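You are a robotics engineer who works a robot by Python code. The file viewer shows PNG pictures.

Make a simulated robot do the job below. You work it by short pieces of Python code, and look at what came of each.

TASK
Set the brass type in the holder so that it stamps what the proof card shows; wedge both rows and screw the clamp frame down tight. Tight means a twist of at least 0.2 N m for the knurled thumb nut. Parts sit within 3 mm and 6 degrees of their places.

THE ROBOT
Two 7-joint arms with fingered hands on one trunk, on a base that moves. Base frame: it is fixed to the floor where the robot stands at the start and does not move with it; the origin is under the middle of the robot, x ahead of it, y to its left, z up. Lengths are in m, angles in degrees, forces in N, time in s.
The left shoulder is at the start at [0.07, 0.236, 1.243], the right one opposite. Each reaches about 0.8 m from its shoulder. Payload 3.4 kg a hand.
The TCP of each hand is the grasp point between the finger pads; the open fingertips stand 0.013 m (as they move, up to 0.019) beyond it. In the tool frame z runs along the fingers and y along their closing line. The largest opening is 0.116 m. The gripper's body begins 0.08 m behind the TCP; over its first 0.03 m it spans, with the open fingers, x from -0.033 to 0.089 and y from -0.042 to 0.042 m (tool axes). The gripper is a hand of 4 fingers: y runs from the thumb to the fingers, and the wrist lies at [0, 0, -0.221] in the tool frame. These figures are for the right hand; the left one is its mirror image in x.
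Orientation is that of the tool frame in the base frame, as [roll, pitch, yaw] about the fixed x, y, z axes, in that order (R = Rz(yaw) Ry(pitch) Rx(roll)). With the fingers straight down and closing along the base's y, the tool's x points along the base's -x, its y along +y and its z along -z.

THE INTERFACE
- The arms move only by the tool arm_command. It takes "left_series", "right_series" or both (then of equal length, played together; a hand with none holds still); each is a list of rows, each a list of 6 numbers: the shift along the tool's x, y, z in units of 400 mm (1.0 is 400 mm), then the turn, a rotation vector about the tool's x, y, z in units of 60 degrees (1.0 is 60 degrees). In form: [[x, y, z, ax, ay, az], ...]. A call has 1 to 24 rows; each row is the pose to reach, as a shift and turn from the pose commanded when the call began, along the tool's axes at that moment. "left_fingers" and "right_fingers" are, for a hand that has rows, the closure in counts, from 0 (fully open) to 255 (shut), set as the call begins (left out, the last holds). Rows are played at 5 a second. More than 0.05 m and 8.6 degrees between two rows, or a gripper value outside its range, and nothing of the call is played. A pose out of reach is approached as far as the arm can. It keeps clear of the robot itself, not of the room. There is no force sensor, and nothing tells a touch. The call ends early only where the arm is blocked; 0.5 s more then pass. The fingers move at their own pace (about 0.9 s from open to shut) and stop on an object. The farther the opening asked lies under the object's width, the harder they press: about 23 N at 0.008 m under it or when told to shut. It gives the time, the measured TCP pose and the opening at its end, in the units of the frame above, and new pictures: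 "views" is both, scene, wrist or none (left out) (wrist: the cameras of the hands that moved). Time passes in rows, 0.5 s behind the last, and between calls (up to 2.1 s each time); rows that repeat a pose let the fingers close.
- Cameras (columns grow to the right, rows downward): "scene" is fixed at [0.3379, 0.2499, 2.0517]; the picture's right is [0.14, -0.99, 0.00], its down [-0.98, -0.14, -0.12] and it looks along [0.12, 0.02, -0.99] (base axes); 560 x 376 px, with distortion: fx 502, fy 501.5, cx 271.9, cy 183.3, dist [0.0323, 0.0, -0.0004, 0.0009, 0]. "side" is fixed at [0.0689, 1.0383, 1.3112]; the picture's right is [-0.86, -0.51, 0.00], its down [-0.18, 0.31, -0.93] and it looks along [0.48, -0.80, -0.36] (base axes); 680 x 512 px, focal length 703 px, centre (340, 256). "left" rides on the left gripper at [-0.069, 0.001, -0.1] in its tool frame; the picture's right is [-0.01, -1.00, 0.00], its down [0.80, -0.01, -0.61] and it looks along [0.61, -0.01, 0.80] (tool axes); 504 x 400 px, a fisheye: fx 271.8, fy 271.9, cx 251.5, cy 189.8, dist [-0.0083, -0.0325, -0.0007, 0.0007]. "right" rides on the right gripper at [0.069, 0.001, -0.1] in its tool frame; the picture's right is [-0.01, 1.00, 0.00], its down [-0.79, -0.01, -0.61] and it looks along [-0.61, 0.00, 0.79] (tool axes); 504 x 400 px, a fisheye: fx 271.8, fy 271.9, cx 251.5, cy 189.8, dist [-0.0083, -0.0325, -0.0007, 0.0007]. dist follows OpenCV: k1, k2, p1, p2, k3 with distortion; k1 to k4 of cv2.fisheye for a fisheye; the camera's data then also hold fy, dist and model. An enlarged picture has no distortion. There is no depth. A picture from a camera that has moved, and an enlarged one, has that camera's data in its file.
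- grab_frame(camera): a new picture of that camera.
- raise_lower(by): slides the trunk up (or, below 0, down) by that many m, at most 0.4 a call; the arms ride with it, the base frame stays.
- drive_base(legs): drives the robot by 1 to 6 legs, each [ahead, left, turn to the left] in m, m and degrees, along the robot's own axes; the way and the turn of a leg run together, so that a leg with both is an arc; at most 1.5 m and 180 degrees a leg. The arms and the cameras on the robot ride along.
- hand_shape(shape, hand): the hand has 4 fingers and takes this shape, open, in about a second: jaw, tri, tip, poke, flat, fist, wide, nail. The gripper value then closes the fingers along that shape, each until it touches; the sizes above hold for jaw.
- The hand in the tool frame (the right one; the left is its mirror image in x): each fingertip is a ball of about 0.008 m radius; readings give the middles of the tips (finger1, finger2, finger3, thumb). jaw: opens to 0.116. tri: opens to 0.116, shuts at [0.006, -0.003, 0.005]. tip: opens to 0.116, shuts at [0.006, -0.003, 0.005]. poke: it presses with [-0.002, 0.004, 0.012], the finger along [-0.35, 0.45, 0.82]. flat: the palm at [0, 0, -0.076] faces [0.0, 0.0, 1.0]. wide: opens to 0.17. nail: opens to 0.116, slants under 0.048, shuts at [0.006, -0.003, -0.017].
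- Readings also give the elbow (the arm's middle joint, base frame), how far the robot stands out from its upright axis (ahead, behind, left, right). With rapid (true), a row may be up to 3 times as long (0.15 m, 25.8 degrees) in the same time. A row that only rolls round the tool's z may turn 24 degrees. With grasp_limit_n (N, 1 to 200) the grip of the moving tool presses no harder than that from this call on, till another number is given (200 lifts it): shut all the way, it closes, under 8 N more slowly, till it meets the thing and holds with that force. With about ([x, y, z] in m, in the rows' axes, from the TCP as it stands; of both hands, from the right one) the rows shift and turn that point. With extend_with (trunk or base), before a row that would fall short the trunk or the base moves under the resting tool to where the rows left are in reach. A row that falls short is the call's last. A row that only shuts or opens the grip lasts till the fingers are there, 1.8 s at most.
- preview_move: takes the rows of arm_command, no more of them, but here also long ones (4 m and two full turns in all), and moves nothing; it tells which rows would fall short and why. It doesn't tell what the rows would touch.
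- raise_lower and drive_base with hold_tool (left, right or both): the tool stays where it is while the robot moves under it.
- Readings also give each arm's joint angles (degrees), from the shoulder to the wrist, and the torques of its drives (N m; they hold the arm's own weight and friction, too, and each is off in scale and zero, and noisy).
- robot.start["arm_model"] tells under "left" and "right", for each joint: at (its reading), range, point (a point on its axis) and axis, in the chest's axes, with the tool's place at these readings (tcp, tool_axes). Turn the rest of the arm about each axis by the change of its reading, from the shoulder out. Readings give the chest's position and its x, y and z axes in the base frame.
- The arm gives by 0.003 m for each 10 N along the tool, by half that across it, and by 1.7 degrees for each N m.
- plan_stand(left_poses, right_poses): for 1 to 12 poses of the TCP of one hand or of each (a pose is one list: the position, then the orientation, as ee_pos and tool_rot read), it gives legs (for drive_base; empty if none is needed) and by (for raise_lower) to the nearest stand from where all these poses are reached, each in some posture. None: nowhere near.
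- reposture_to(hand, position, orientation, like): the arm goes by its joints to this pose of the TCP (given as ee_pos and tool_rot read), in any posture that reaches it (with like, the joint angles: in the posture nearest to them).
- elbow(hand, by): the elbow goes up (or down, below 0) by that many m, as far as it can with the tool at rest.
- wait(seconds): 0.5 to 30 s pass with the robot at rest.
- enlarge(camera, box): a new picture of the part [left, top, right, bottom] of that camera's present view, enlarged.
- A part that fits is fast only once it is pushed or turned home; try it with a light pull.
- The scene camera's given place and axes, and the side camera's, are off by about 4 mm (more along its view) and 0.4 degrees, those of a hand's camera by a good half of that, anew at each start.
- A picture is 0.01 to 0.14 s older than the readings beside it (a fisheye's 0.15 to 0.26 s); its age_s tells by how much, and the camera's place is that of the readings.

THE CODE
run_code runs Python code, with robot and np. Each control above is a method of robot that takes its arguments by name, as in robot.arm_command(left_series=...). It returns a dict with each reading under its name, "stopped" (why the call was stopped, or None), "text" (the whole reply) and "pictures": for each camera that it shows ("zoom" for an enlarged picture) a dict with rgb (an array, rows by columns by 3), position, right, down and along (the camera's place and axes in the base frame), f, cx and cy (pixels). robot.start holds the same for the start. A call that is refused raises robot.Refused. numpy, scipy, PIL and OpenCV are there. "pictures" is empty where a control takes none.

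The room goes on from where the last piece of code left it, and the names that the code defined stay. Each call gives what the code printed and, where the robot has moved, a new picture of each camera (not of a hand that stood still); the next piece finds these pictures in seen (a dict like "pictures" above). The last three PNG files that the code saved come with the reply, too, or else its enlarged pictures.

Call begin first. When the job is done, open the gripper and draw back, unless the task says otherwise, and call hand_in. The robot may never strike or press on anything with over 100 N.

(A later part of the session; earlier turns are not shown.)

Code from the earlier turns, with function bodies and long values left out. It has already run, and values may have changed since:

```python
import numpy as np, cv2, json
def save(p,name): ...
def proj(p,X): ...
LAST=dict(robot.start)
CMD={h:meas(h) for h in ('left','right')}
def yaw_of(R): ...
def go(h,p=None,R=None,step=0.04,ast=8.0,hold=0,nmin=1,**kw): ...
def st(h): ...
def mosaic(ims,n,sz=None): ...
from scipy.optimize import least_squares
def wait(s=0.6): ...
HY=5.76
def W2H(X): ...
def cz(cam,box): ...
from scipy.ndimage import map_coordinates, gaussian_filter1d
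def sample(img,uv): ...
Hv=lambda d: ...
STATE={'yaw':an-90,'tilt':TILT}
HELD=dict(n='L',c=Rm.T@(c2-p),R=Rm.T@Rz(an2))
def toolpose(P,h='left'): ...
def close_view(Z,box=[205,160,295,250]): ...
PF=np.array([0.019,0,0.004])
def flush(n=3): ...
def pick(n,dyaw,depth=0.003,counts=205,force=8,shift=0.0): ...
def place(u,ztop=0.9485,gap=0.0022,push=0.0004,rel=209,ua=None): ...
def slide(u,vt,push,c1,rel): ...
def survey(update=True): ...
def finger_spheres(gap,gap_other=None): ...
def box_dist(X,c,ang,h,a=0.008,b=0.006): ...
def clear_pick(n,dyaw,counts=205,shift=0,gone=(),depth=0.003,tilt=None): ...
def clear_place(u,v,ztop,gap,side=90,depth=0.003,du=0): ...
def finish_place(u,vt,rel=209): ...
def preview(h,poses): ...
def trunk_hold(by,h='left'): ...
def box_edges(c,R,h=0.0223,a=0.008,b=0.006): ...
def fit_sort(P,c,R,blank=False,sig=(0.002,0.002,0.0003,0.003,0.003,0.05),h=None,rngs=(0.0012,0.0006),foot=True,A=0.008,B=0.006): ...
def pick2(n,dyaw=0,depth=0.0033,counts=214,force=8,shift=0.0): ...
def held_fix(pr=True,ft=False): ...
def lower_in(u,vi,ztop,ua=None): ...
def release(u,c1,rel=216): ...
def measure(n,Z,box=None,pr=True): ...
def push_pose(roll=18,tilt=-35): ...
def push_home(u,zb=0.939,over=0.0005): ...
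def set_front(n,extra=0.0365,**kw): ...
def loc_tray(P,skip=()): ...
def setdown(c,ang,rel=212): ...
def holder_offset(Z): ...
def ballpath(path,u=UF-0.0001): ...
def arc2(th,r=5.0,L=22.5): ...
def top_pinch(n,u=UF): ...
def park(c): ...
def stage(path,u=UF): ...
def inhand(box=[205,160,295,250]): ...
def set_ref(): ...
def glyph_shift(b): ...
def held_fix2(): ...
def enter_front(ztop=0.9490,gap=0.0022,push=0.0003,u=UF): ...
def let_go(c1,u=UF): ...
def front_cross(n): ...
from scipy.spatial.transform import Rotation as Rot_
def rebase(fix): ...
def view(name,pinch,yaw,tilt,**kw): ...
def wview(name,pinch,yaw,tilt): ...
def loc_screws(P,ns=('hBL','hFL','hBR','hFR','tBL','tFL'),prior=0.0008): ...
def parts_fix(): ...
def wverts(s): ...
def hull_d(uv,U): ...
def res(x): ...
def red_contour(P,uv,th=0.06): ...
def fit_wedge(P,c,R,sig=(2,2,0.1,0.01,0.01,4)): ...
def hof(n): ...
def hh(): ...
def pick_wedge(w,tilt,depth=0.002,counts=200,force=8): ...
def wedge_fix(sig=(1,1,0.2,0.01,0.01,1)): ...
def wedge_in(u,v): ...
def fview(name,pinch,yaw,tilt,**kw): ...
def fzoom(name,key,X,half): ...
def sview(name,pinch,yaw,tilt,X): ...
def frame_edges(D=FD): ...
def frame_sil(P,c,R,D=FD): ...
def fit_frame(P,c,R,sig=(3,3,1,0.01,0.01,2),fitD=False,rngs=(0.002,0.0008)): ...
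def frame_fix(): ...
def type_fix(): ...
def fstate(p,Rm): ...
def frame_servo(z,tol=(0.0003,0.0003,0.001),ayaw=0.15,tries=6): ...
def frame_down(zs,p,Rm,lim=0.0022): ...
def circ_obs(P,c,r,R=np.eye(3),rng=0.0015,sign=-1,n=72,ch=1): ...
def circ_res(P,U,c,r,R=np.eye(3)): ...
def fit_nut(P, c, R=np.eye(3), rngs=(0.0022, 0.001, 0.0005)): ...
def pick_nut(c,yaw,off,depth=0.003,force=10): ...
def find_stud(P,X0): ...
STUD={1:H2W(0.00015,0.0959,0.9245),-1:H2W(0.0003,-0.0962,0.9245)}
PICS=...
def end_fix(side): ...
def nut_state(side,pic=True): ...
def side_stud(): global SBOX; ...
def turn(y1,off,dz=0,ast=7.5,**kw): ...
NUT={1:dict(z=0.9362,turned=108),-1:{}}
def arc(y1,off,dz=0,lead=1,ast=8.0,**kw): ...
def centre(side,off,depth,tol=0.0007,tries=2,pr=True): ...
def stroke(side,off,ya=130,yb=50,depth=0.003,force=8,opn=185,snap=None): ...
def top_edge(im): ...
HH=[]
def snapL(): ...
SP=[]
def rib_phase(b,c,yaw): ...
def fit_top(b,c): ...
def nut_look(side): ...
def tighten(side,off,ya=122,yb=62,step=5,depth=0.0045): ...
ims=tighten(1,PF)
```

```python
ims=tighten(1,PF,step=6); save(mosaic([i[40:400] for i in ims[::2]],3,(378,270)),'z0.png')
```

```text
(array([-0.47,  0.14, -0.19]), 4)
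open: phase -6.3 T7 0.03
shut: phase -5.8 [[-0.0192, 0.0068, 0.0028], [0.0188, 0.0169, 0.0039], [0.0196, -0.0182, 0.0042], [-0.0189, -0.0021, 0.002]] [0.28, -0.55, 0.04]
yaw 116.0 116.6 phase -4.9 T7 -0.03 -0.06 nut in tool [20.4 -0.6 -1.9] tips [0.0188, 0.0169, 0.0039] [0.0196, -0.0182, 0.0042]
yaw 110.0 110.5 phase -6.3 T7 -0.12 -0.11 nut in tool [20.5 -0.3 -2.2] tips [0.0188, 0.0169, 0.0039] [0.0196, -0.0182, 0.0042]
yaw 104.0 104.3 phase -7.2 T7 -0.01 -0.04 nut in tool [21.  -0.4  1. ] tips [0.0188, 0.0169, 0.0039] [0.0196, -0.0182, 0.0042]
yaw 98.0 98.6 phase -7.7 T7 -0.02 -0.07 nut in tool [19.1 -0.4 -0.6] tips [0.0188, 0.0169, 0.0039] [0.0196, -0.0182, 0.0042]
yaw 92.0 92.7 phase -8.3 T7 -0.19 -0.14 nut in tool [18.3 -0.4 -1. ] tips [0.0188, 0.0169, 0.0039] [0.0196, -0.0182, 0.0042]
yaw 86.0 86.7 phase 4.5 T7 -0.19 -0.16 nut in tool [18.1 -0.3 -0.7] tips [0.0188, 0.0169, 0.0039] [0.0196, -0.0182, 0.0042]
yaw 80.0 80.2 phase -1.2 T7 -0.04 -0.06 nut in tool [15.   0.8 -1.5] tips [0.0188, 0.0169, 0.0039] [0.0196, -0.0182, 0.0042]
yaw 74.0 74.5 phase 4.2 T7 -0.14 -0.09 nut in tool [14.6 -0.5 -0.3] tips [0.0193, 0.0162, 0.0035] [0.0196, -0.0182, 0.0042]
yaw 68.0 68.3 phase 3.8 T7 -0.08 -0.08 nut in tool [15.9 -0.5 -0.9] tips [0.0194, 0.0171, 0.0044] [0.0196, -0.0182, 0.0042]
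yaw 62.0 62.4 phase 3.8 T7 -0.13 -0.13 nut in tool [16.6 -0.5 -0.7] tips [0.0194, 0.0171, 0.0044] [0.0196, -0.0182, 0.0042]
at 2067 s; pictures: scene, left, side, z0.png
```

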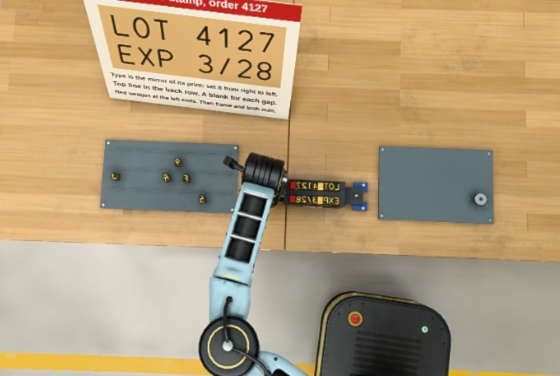

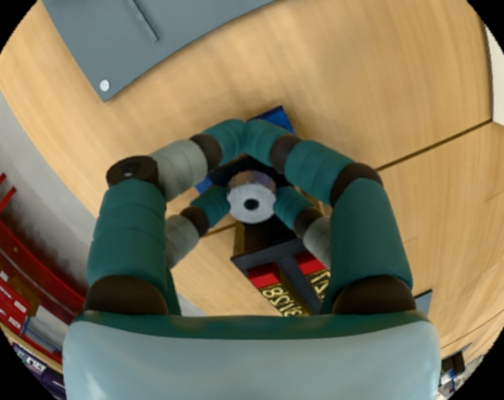

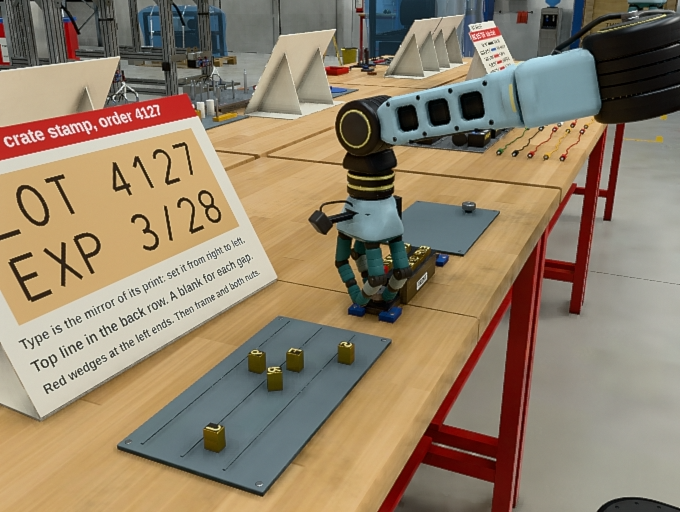

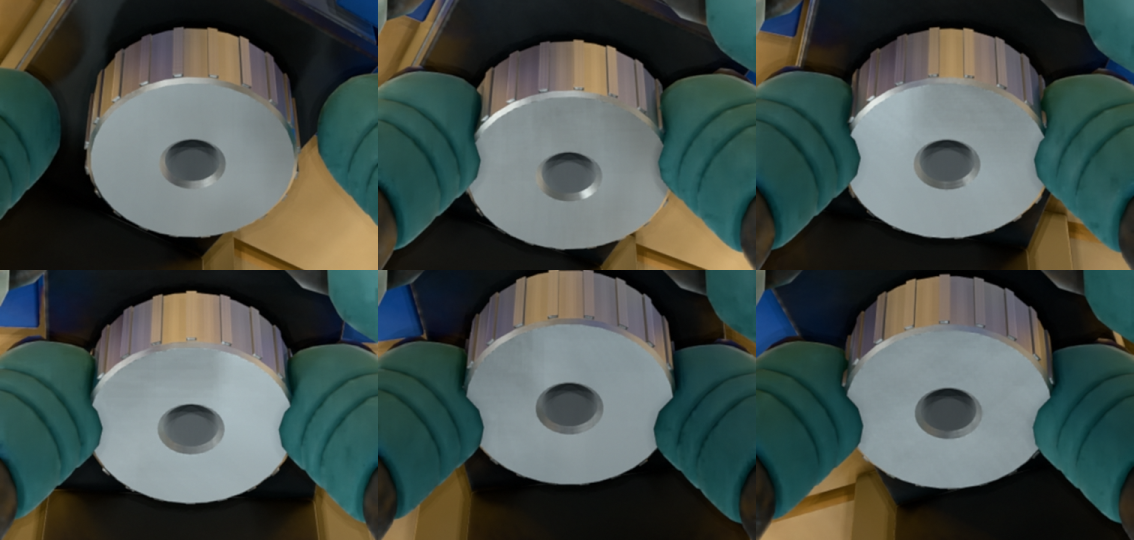

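```python
def tq(n=6):
    T=[]
    for i in range(n): wait(0.5); T.append(LAST['left_joint torques'])
    return np.mean(T,0).round(2)
arc(HY+120,PF,fingers=185,lead=2); print(centre(1,PF,0.002,tol=0.0006,tries=3)[:2]); b,c,ph,ct,yw=nut_look(1); snapL(); print('phase',round(ph,1),'T',tq())
go('left',CMD['left'][0]+[0,0,0.012],step=0.004); go('left',fingers=224,hold=2,grasp_limit_n=200); print(centre(1,PF,-0.0095,tol=0.0005,tries=3)[:2],LAST['left_fingertips'])
p,Rm,Z,info=end_fix(1); lag0=p-CMD['left'][0]; ims=[]; SP=[]
for k in range(5):
    go('left',CMD['left'][0]+[0,0,-0.003],step=0.0015); p,Rm,Z,info=end_fix(1); q=W2H(p+Rm@PF)
    print((q*1000).round(1),'extra',Hv(p-CMD['left'][0]-lag0),LAST['left_fingertips'][1:3],LAST['left_joint torques']); ims.append(close_view(Z,HELD['box'])['rgb'][40:400]); SP.append(side_stud()['rgb'])
    if q[2]<0.9335: break
save(mosaic(ims,3,(378,270)),'z0.png'); save(mosaic(SP,3,(450,340)),'z1.png')
```

```text
(array([ 0.81,  0.59, -0.32]), 3)
   edge 62.2 phase 7.0 T [ 6.07  5.44  5.91  0.69 -0.04  0.05  0.03]
(array([-0.03,  0.13, -0.34]), 2) [[-0.0191, 0.0155, 0.0041], [0.0192, 0.0149, 0.0043], [0.0183, -0.0148, 0.0038], [-0.0187, -0.0152, 0.005]]
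[  0.3  95.8 939.4] extra [ 0.3  -0.38  0.99] [[0.0188, 0.0148, 0.0054], [0.0197, -0.0149, 0.0056]] [5.34, 5.43, 5.27, 0.7, -0.02, 0.05, 0.03]
[ -0.2  95.6 938.4] extra [-0.18 -0.67  2.99] [[0.0188, 0.0148, 0.0054], [0.0196, -0.0153, 0.0044]] [4.5, 5.33, 3.95, 0.59, -0.02, 0.29, 0.0]
[  0.4  95.6 938.7] extra [ 0.38 -0.6   6.33] [[0.0181, 0.0143, 0.0034], [0.0191, -0.0153, 0.0055]] [3.8, 3.71, 3.01, 1.63, 0.21, 0.11, 0.04]
[  0.2  95.3 936.1] extra [ 0.18 -0.88  6.61] [[0.0184, 0.0151, 0.005], [0.0185, -0.0153, 0.0044]] [2.61, 2.62, 1.61, 1.06, 0.14, 0.0, 0.02]
[ -0.5  94.8 937.5] extra [-0.61 -1.43 10.89] [[0.0184, 0.0151, 0.005], [0.0189, -0.0159, 0.0051]] [-0.24, 0.73, -0.84, 1.71, 0.47, 0.61, -0.01]
at 2092 s; pictures: scene, left, side, z0.png, z1.png
```

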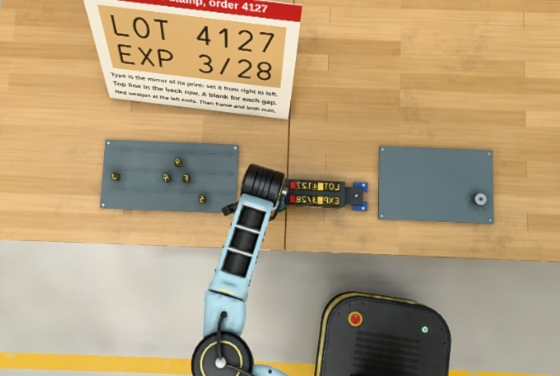

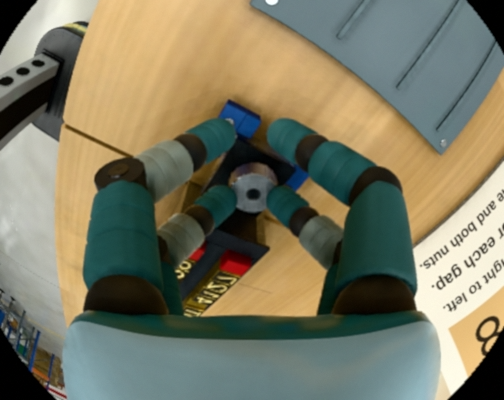

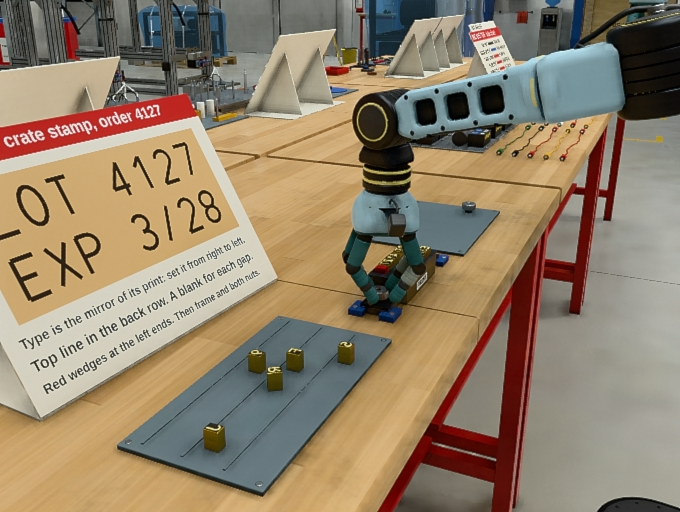

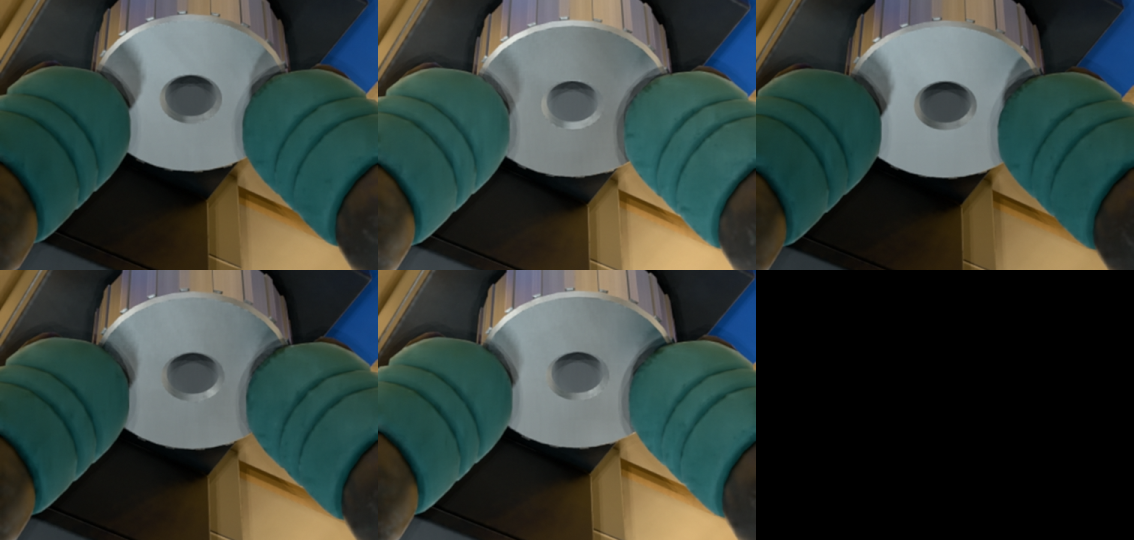

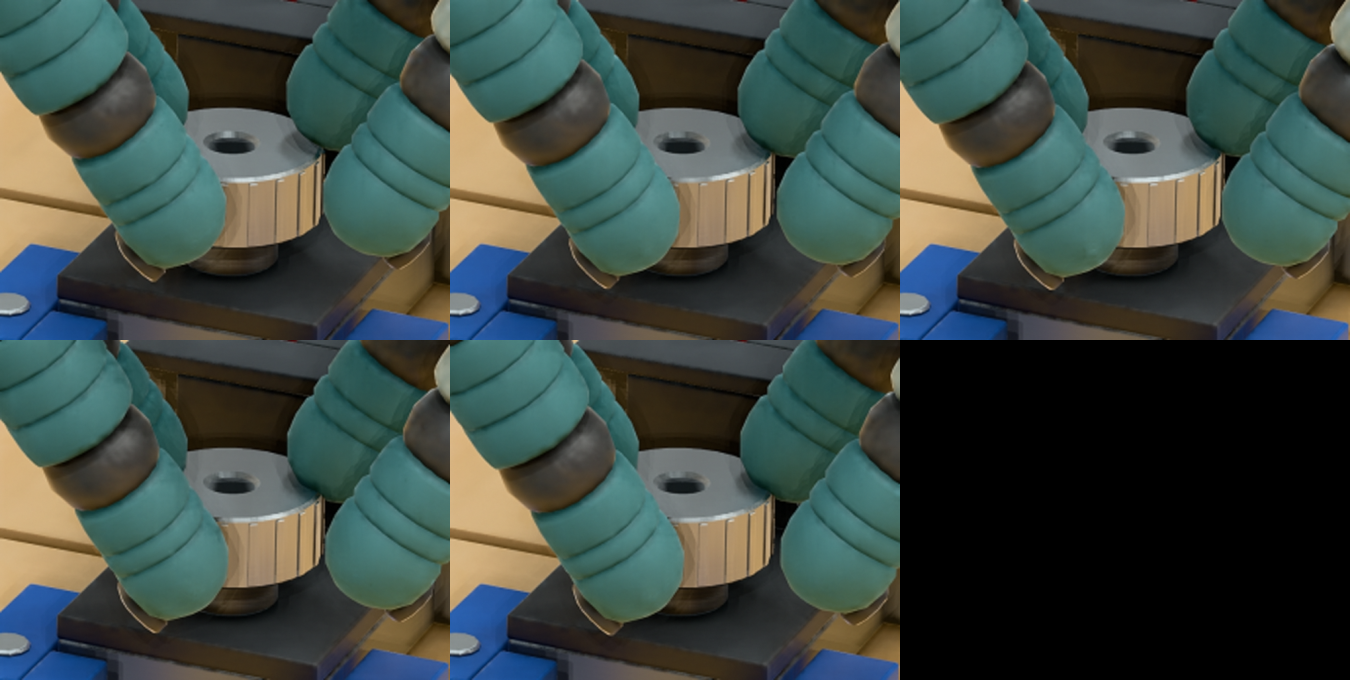

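```python
def turn_steps(side,off,ys):
    ims=[]
    for y in ys:
        arc(HY+y,off,lead=0); t=LAST['left_joint torques'][6]; b,c,ph,ct,yw=nut_look(side); ims.append(b['rgb'][0:360]); ft=LAST['left_fingertips']; k=(1,2) if off[0]>0 else (0,3)
        print('yaw',y,round(yw-HY,1),'phase',round(ph,1),'T7',t,LAST['left_joint torques'][6],'nut in tool',(ct*1000).round(1),'tips',ft[k[0]][1],ft[k[1]][1],LAST['left_joint torques'][:6])
    return ims
ims=turn_steps(1,PF,[120,115,110,105,100,95,90,85]); save(mosaic(ims,4,(378,270)),'z0.png')
```

```text
Traceback (most recent call last):
  File "code145", line 7, in <module>
    ims=turn_steps(1,PF,[120,115,110,105,100,95,90,85]); save(mosaic(ims,4,(378,270)),'z0.png')
  File "code145", line 4, in turn_steps
    arc(HY+y,off,lead=0); t=LAST['left_joint torques'][6]; b,c,ph,ct,yw=nut_look(side); ims.append(b['rgb'][0:360]); ft=LAST['left_fingertips']; k=(1,2) if off[0]>0 else (0,3)
    ~~~^^^^^^^^^^^^^^^^^
  File "code139", line 5, in arc
    r=play('left',ps,**kw)
  File "code10", line 16, in play
    r['bad']=False
    ~^^^^^^^
TypeError: 'NoneType' object does not support item assignment
at 2092 s; pictures: none, as the robot has not moved
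```

```python
ims=turn_steps(1,PF,[115,110,105,100,95,90,85,80]); save(mosaic(ims,4,(378,270)),'z0.png')
```

```text
yaw 115 115.4 phase 6.6 T7 -0.06 -0.09 nut in tool [18.3 -0.6  9. ] tips 0.0141 -0.0156 [0.2, -0.55, -0.76, 2.85, 0.81, 0.43]
yaw 110 110.8 phase 6.3 T7 -0.12 -0.08 nut in tool [19.3 -0.5  9. ] tips 0.0161 -0.0156 [-0.18, -1.14, -1.09, 3.16, 0.98, 0.38]
yaw 105 105.9 phase 4.7 T7 -0.1 -0.12 nut in tool [19.8 -0.4  8.6] tips 0.0161 -0.0156 [-0.04, -2.72, -0.68, 3.49, 1.12, 0.09]
yaw 100 100.6 phase 5.9 T7 -0.08 -0.06 nut in tool [19.2 -0.8  8.6] tips 0.015 -0.0158 [-0.4, -1.44, -1.02, 3.08, 0.92, 0.37]
yaw 95 95.2 phase 4.6 T7 0.02 0.06 nut in tool [18.6 -1.   0.6] tips 0.0166 -0.019 [5.9, 5.04, 5.46, 0.55, -0.21, 0.06]
yaw 90 90.4 phase 4.2 T7 -0.07 -0.04 nut in tool [19.4 -0.7  1. ] tips 0.0166 -0.0188 [5.82, 5.82, 5.42, 0.42, -0.11, 0.27]
yaw 85 85.5 phase 4.4 T7 -0.05 -0.09 nut in tool [18.4 -0.3  0.8] tips 0.018 -0.0188 [5.4, 5.99, 4.62, 0.99, 0.01, 0.61]
yaw 80 80.6 phase 4.0 T7 -0.07 -0.06 nut in tool [15.2  0.2 -0.3] tips 0.018 -0.0172 [5.76, 7.81, 5.09, -0.43, -0.53, 0.68]
at 2102 s; pictures: scene, left, side, z0.png
```

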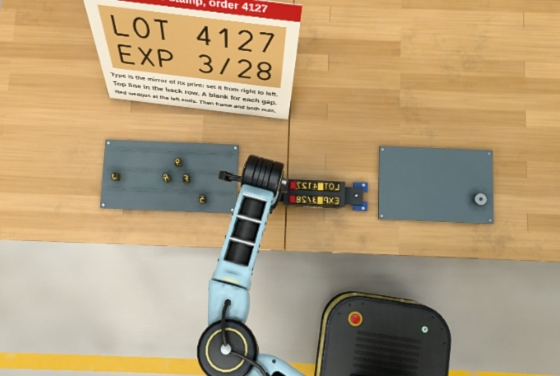

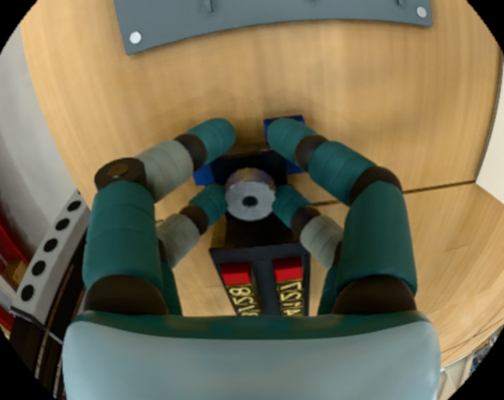

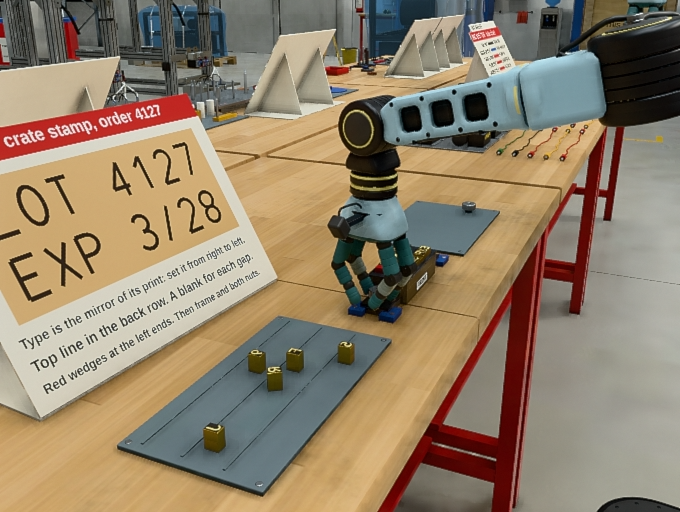

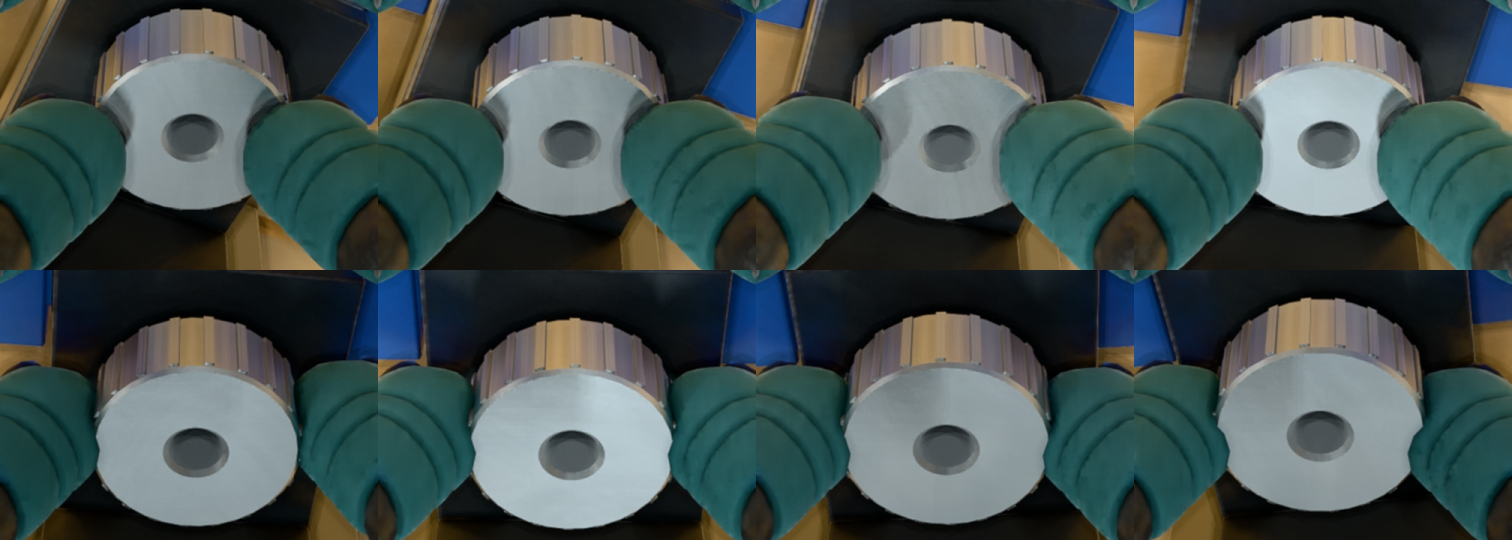

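```python
def wedge_grip(side,off,ya,delta=0.0092,push=0.0045,depth=0.005):
    sx=np.array([np.sign(off[0]),0,0]); o1=off+sx*delta
    arc(HY+ya,off,fingers=183,lead=2,grasp_limit_n=200); print(centre(side,off,depth,tol=0.001,tries=2)[:2]); b,c,ph,ct,yw=nut_look(side); print('open: phase',round(ph,1))
    go('left',CMD['left'][0]-CMD['left'][1]@(sx*delta),step=0.003); print(centre(side,o1,depth,tol=0.0006,tries=3)[:2],'T',tq(3))
    go('left',fingers=255,hold=3); b,c,ph,ct,yw=nut_look(side); ims=[b['rgb'][100:460]]; print('shut: phase',round(ph,1),(ct*1000).round(1),LAST['left_fingertips'],LAST['left_joint torques'])
    for k in range(3):
        go('left',CMD['left'][0]+CMD['left'][1]@(sx*push/3),step=0.001); b,c,ph,ct,yw=nut_look(side); ims.append(b['rgb'][100:460])
        print('push: phase',round(ph,1),(ct*1000).round(1),(W2H(c)*1000).round(1),LAST['left_fingertips'],LAST['left_joint torques'])
    return off+sx*(delta-push),ims
def nut_look(side):
    wait(0.5); b=cz('left',HELD['box']); c0=np.r_[STUD[side][:2],NUT[side]['z']]; c=fit_top(b,fit_top(b,c0)); p,Rm=toolpose(b); return b,c,rib_phase(b,c,STATE['yaw']),Rm.T@(c-p),yaw_of(Rm)
o2,ims=wedge_grip(1,PF,112); save(mosaic(ims,4,(378,270)),'z0.png'); save(side_stud(),'z1.png')
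```

```text
(array([-0.46, -0.16,  0.08]), 4)
open: phase 6.8
(array([-0.18,  0.49,  0.17]), 3) T [ 5.95  5.43  5.99  0.64 -0.03  0.03  0.05]
shut: phase 5.8 [35.9 -1.1 -0.7] [[-0.0189, 0.0068, 0.0029], [0.0186, 0.0019, 0.0023], [0.0187, -0.004, 0.0035], [-0.0199, -0.0039, 0.0037]] [6.94, -5.67, 7.74, 6.75, 2.21, -2.21, 0.04]
push: phase 5.4 [35.8 -1.4 -1. ] [  0.3  96.6 932.1] [[-0.0189, 0.0068, 0.0029], [0.0196, 0.001, 0.002], [0.0194, -0.0049, 0.0025], [-0.0199, -0.0039, 0.0037]] [7.38, -8.2, 8.25, 7.73, 2.6, -2.7, 0.04]
push: phase 5.6 [35.6 -1.4 -0.8] [  1.   96.2 932.1] [[-0.0189, 0.0068, 0.0029], [0.0187, 0.002, 0.0016], [0.0194, -0.0049, 0.0025], [-0.0199, -0.0039, 0.0037]] [7.93, -9.08, 8.88, 8.99, 2.95, -2.97, 0.03]
push: phase 5.5 [35.6 -1.6 -1.2] [  0.9  96.1 932.1] [[-0.0189, 0.0068, 0.0029], [0.0194, 0.0013, 0.0023], [0.0188, -0.0052, 0.0036], [-0.0199, -0.0039, 0.0037]] [7.67, -10.32, 8.96, 9.99, 3.35, -3.26, 0.03]
at 2118 s; pictures: scene, right, left, side, z0.png, z1.png
```

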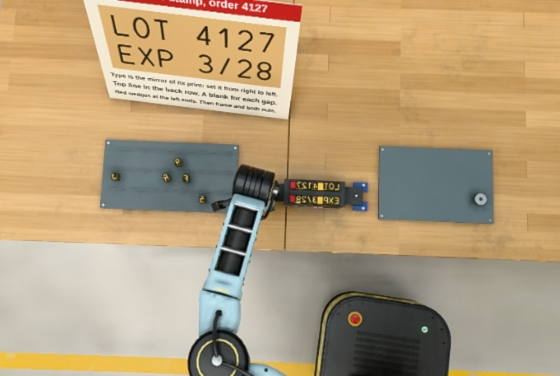

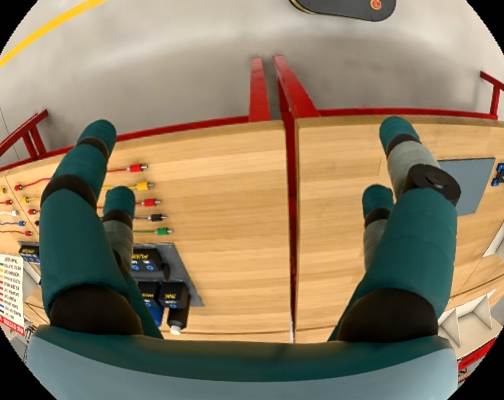

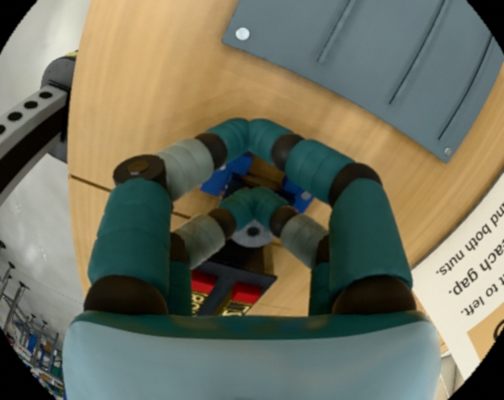

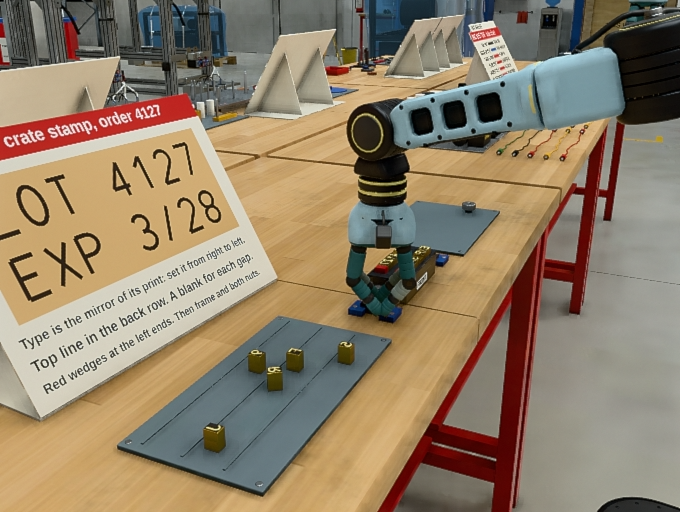

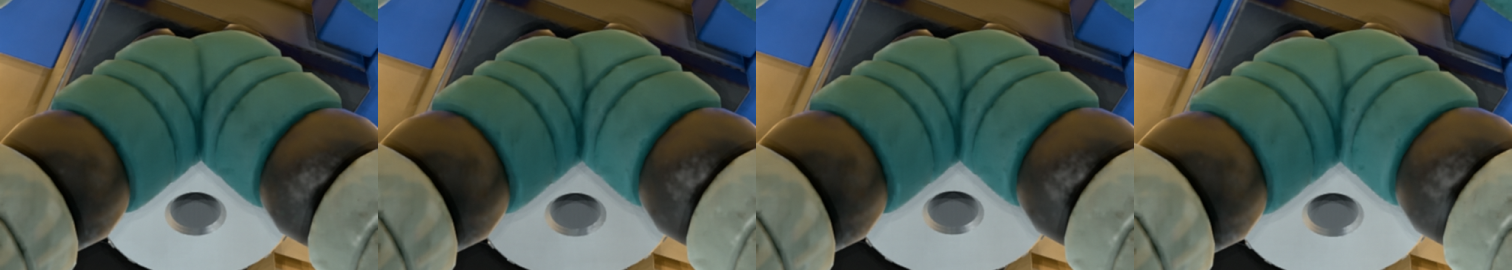

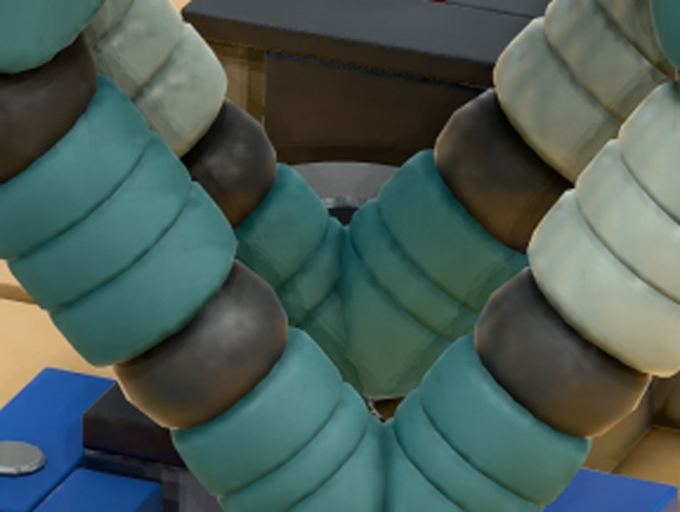

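```python
AM=robot.start['arm_model']['left']
def jaxes(q):
    R=np.eye(3); ax=[]
    for i in range(7):
        a=R@np.array(AM['axis'][i]); ax.append(a/np.linalg.norm(a)); R=Rot_.from_rotvec(ax[-1]*np.radians(q[i]-AM['at'][i])).as_matrix()@R
    return np.array(ax),R@np.array(AM['tool_axes']).T
T0=np.array([-0.035,0.04,0.035])
def wrench(xn,T=None):
    T=np.array(LAST['left_joint torques'] if T is None else T); ax,Rt=jaxes(LAST['left_joint angles'])
    M=Rt.T@np.linalg.solve(ax[4:],T[4:]-T0)   # what the hand puts on the nut, about the wrist, tool axes
    Fy=-M[0]/0.2264; Fx=M[1]/0.2264; return np.array([Fx,Fy,M[2]-xn*Fy])
print(wrench(0.0356,tq(3)).round(3))
for y in (106,100,94,88,82,76):
    arc(HY+y,o2,lead=0); w0=wrench(0.0356); b,c,ph,ct,yw=nut_look(1); print(y,(ct*1000).round(1),w0.round(3),wrench(0.0356).round(3),wrench(0.0356,tq(2)).round(3),LAST['left_fingertips'][1][1],LAST['left_fingertips'][2][1])
go('left',CMD['left'][0]-CMD['left'][1]@[0.0125,0,0],step=0.002); print(wrench(0.0356,tq(2)).round(3))
go('left',fingers=183,hold=1); go('left',CMD['left'][0]+CMD['left'][1]@[0.0165,0,0],step=0.004); print(centre(1,PF,0.005,tol=0.001,tries=2)[:2]); b,c,ph,ct,yw=nut_look(1); print('open: phase',round(ph,1),wrench(0.019,tq(4)).round(3))
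```

```text
[21.1   -2.975  0.121]
106 [34.9 -2.7 -1.8] [22.469 -5.845  0.203] [21.919 -5.374  0.186] [22.003 -5.446  0.199] 0.0013 -0.0052
100 [35.5 -3.8 -1.2] [21.371 -6.798  0.217] [21.648 -6.889  0.23 ] [21.676 -6.925  0.242] 0.0021 -0.0052
94 [34.1 -4.5 -2.4] [21.209 -8.499  0.288] [21.566 -8.948  0.264] [21.867 -8.827  0.279] 0.0021 -0.0036
88 [35.1 -4.8 -1.8] [ 20.577 -11.141   0.352] [ 20.731 -10.576   0.311] [ 20.723 -10.532   0.31 ] 0.0021 -0.0036
82 [34.8 -5.8 -2.2] [ 23.245 -10.38    0.285] [ 23.376 -10.686   0.355] [ 23.418 -10.638   0.354] 0.0021 -0.0029
76 [35.1 -4.7 -2.6] [ 22.403 -11.877   0.478] [ 22.722 -11.354   0.409] [ 22.802 -11.357   0.439] 0.0027 -0.0029
[ 1.376 -0.64   0.008]
(array([0.13, 0.48, 0.87]), 3)
open: phase -4.0 [ 0.015 -0.133 -0.002]
at 2142 s; pictures: scene, left, side, 4022_zoom.png, 4025_zoom.png, 4027_zoom.png
```

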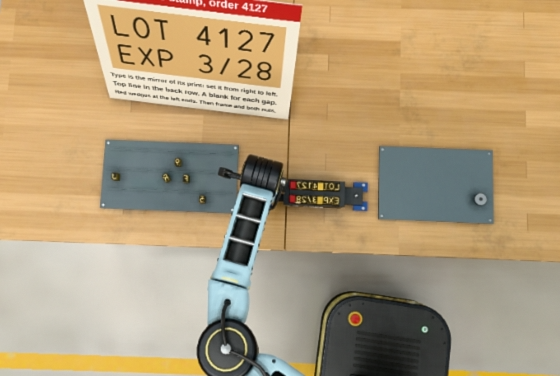

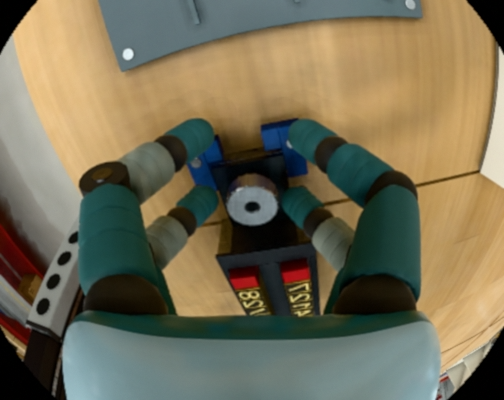

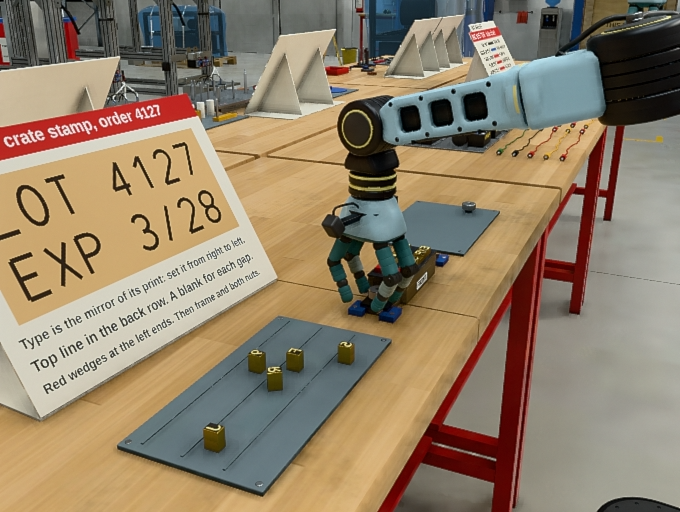

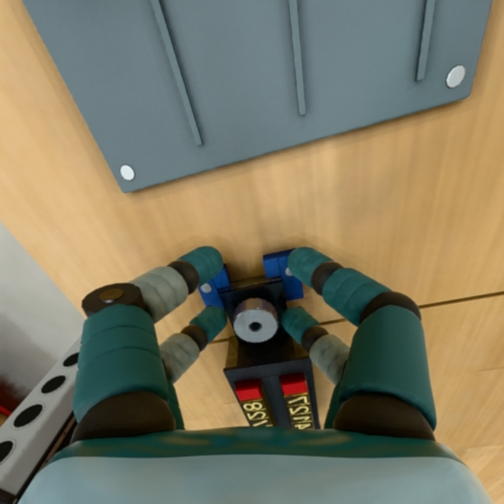

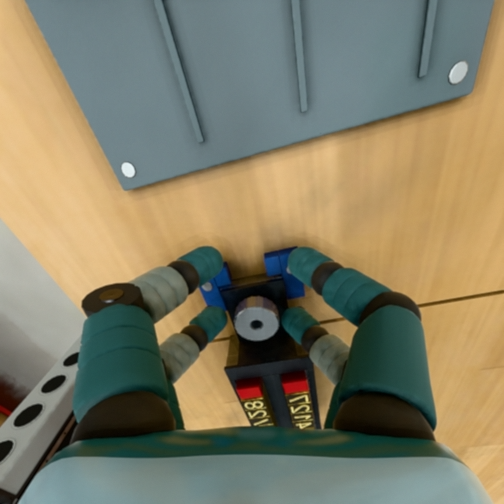

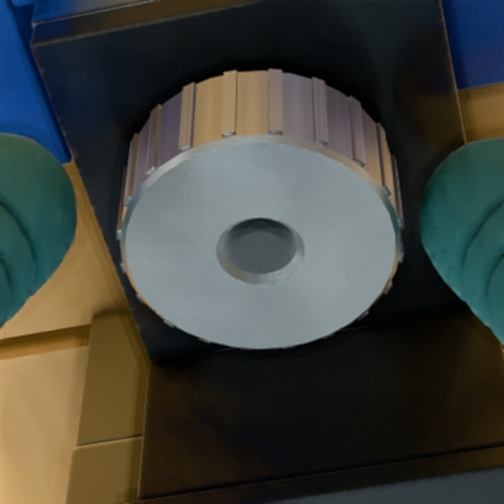

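```python
def jfull(q):
    R=np.eye(3); t=np.zeros(3); ax=[];pt=[]
    for i in range(7):
        a=R@np.array(AM['axis'][i]); a/=np.linalg.norm(a); p=R@np.array(AM['point'][i])+t; ax.append(a); pt.append(p)
        Q=Rot_.from_rotvec(a*np.radians(q[i]-AM['at'][i])).as_matrix(); R=Q@R; t=Q@(t-p)+p
    return np.array(ax),np.array(pt),R@np.array(AM['tcp'])+t,R@np.array(AM['tool_axes']).T
def jac(off):
    ax,pt,tcp,Rt=jfull(LAST['left_joint angles']); X=tcp+Rt@off
    return np.c_[np.cross(ax,X-pt)@Rt,ax@Rt]
arc(HY+90,PF,lead=0); print(centre(1,PF,0.005,tol=0.0006,tries=2)[:2]); b,c,ph,ct,yw=nut_look(1); print('phase',round(ph,1)); Tz=tq(8); base=CMD['left'][0].copy(); print(Tz)
for s in (1,-1):
    for d in (0.005,0.0075,0.0095):
        go('left',base+CMD['left'][1]@[0,s*d,0],step=0.002); T=tq(6); J=jac(PF); F=np.linalg.lstsq(J[:6,:3],(T-Tz)[:6],rcond=None)[0]; b,c,ph,ct,yw=nut_look(1)
        print(s*d,'dT',(T-Tz).round(2),'F(J1-6)',F.round(1),'F(J5,6)',wrench(0,T).round(2),'T7 expected',(J[6,:3]@F).round(3),'nut',(ct*1000).round(1),LAST['left_fingertips'][1][1],LAST['left_fingertips'][2][1])
        if abs(F[1])>6: break
    go('left',base,step=0.003)
```

```text
(array([-0.55, -0.05,  0.17]), 2)
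phase 4.1
[ 6.29  5.5   5.86  0.74 -0.04  0.02  0.04]
0.005 dT [-0.49  0.36 -0.38  0.16  0.06  0.31 -0.02] F(J1-6) [-0.   1.7 -0.4] F(J5,6) [-0.04  1.31  0.02] T7 expected -0.033 nut [18.7 -5.  -1.4] 0.0236 -0.0244
0.0075 dT [-1.39  1.09 -1.45  0.28  0.2   1.07 -0.07] F(J1-6) [-0.3  5.3 -0.9] F(J5,6) [-0.19  4.73  0.07] T7 expected -0.1 nut [18.6 -6.2 -1.9] 0.0236 -0.0245
0.0095 dT [-1.86  2.45 -2.   -0.02  0.13  1.72 -0.09] F(J1-6) [-1.7  8.2 -2.5] F(J5,6) [-1.2   7.44  0.09] T7 expected -0.156 nut [19.5 -6.4 -1.4] 0.0236 -0.0261
-0.005 dT [ 0.5  -0.08  0.41 -0.19 -0.05 -0.26  0.02] F(J1-6) [-0.2 -1.3 -0.1] F(J5,6) [-0.   -1.27 -0.03] T7 expected 0.025 nut [20.3  5.1 -2. ] 0.0252 -0.0246
-0.0075 dT [ 1.42 -1.11  1.39 -0.08 -0.1  -1.08  0.07] F(J1-6) [ 0.5 -5.   0.6] F(J5,6) [ 0.48 -4.87 -0.08] T7 expected 0.095 nut [19.8  6.3 -1.9] 0.0252 -0.0246
-0.0095 dT [ 1.96 -1.07  1.88 -0.31 -0.2  -1.47  0.07] F(J1-6) [ 0.  -6.6  0.6] F(J5,6) [ 0.38 -6.65 -0.08] T7 expected 0.126 nut [20.   6.1 -1.9] 0.0252 -0.0246
at 2178 s; pictures: scene, left, side, 4085_zoom.png, 4094_zoom.png, 4103_zoom.png
```

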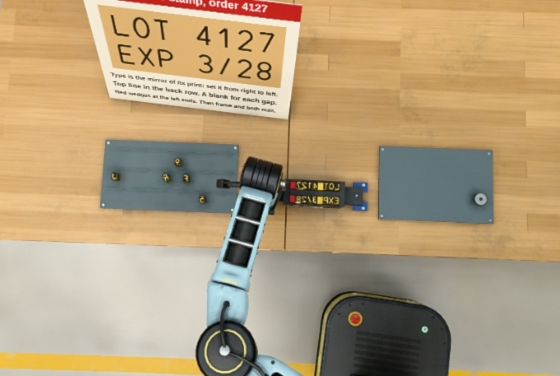

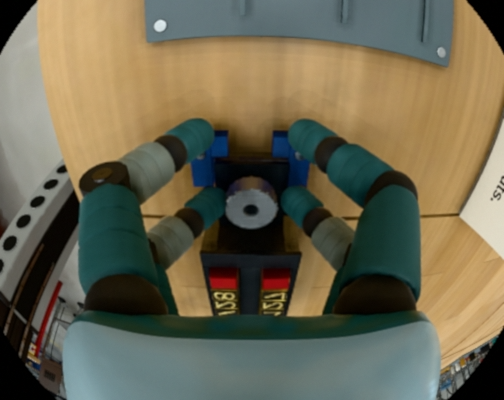

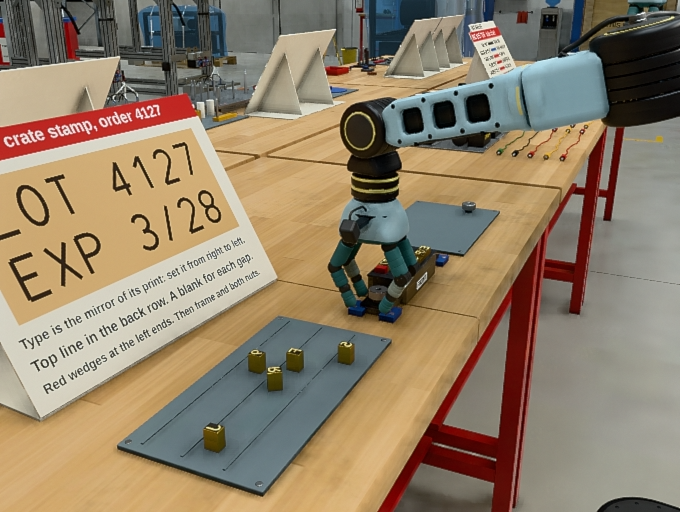

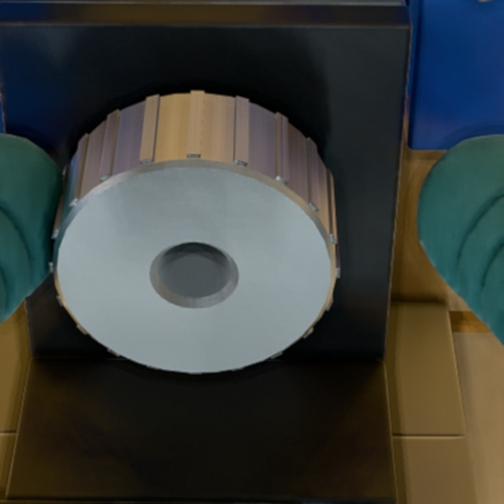

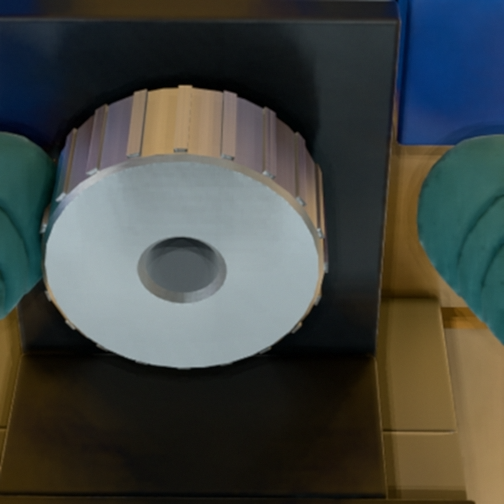

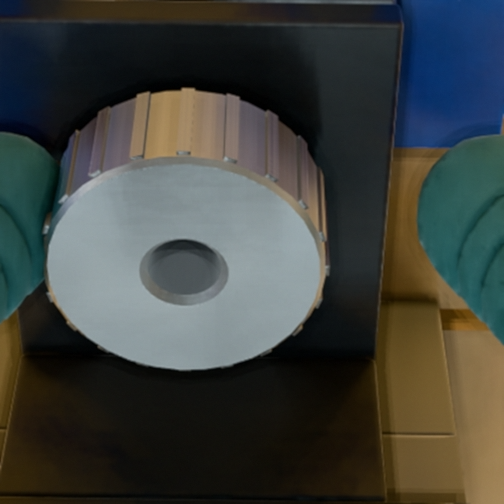

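```python
def side_phase(S=None):
    S=side_stud() if S is None else S; c=np.r_[STUD[1][:2],NUT[1]['z']]; a=np.radians(np.arange(60,190,0.25)); zs=np.linspace(-0.0025,-0.009,14)
    X=c+np.stack([0.01335*np.cos(a)[None]+0*zs[:,None],0.01335*np.sin(a)[None]+0*zs[:,None],zs[:,None]+0*a[None]],-1)
    return np.clip(sample(S['rgb'].astype(np.float32),proj(S,X.reshape(-1,3)).reshape(len(zs),len(a),2)),0,255).astype(np.uint8).repeat(3,0)
def vblock(side,off,ya,yb,F=33,depth=0.0045,step=5):
    sx=np.array([np.sign(off[0]),0,0]); R=None
    arc(HY+ya,off,fingers=183,lead=2,grasp_limit_n=200); print(centre(side,off,depth,tol=0.001,tries=2)[:2])
    go('left',CMD['left'][0]-CMD['left'][1]@(sx*0.024),step=0.006); go('left',fingers=255,hold=3); Tz=tq(4); strips=[side_phase()] if side>0 else []
    xn=off[0]+sx[0]*0.0166; adv=0
    def force():
        T=tq(2); J=jac(off); Fv=np.linalg.lstsq(J[:6,:3],(T-Tz)[:6],rcond=None)[0]; return Fv,T
    for d in (0.008,0.005,0.005,0.003,0.002,0.002):
        go('left',CMD['left'][0]+CMD['left'][1]@(sx*d),step=0.002); adv+=d; Fv,T=force(); print('adv',round(adv*1000),Fv.round(1),(T-Tz)[6].round(2))
        if abs(Fv[0])>F-3: break
    piv=off+sx*(0.024-adv)
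    for y in np.arange(ya-step,yb-0.1,-step):
        arc(HY+y,piv,lead=0); Fv,T=force(); b,c,ph,ct,yw=nut_look(side); Mz=-(T-Tz)[6]
        print('yaw',y,'F',Fv.round(1),'Mz',round(Mz,2),'T nut',round(Mz-ct[0]*Fv[1]+ct[1]*Fv[0],2),(ct*1000).round(1),(W2H(c)*1000).round(1)[:2])
        if side>0: strips.append(side_phase())
        PICS.append(b['rgb'][100:480])
    go('left',CMD['left'][0]-CMD['left'][1]@(sx*adv),step=0.002); go('left',fingers=183,hold=2); go('left',CMD['left'][0]+CMD['left'][1]@(sx*0.024),step=0.006)
    arc(HY+90,off,lead=1); print(centre(side,off,depth,tol=0.0008,tries=3)[:2]); b,c,ph,ct,yw=nut_look(side); print('phase',round(ph,1))
    if side>0: strips.append(side_phase())
    return strips
try:
    strips=vblock(1,PF,90,55); save(cv2.resize(np.vstack(strips),None,fx=2,fy=2),'z1.png')
finally: save(mosaic(PICS,4,(378,285)),'z0.png'); PICS.clear()
```

```text
(array([ 0.52, -0.54,  0.28]), 2)
adv 8 [ 5.8 -0.8  1.1] -0.01
adv 13 [17.2 -1.1  2.6] -0.02
adv 18 [30.3  1.3  3.4] -0.06
yaw 85.0 F [30.  -2.4  3. ] Mz 0.02 T nut 0.05 [35.2 -1.9 -1.2] [ 1.6 96.3]
yaw 80.0 F [31.1 -4.1  3.3] Mz 0.05 T nut 0.11 [35.7 -2.8 -0.8] [ 0.5 95.1]
yaw 75.0 F [29.5 -6.6  2.7] Mz -0.0 T nut 0.16 [35.1 -2.5 -1.8] [ 0.4 96. ]
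yaw 70.0 F [28.6 -7.9  0.7] Mz -0.01 T nut 0.17 [35.5 -3.4 -1.4] [-0.4 96.3]
yaw 65.0 F [32.3 -9.2 -0.2] Mz 0.06 T nut 0.24 [34.  -4.1 -3.3] [ 1.1 97.9]
yaw 60.0 F [ 33.  -12.1   2.1] Mz 0.01 T nut 0.3 [35.1 -4.1 -2. ] [ 0.3 95.9]
yaw 55.0 F [ 33.9 -10.   -2.2] Mz -0.01 T nut 0.24 [35.9 -3.3 -1.9] [ 0.1 96.4]
(array([ 0.26, -0.36, -0.16]), 2)
phase 4.8
at 2217 s; pictures: scene, side, z1.png, z0.png
```

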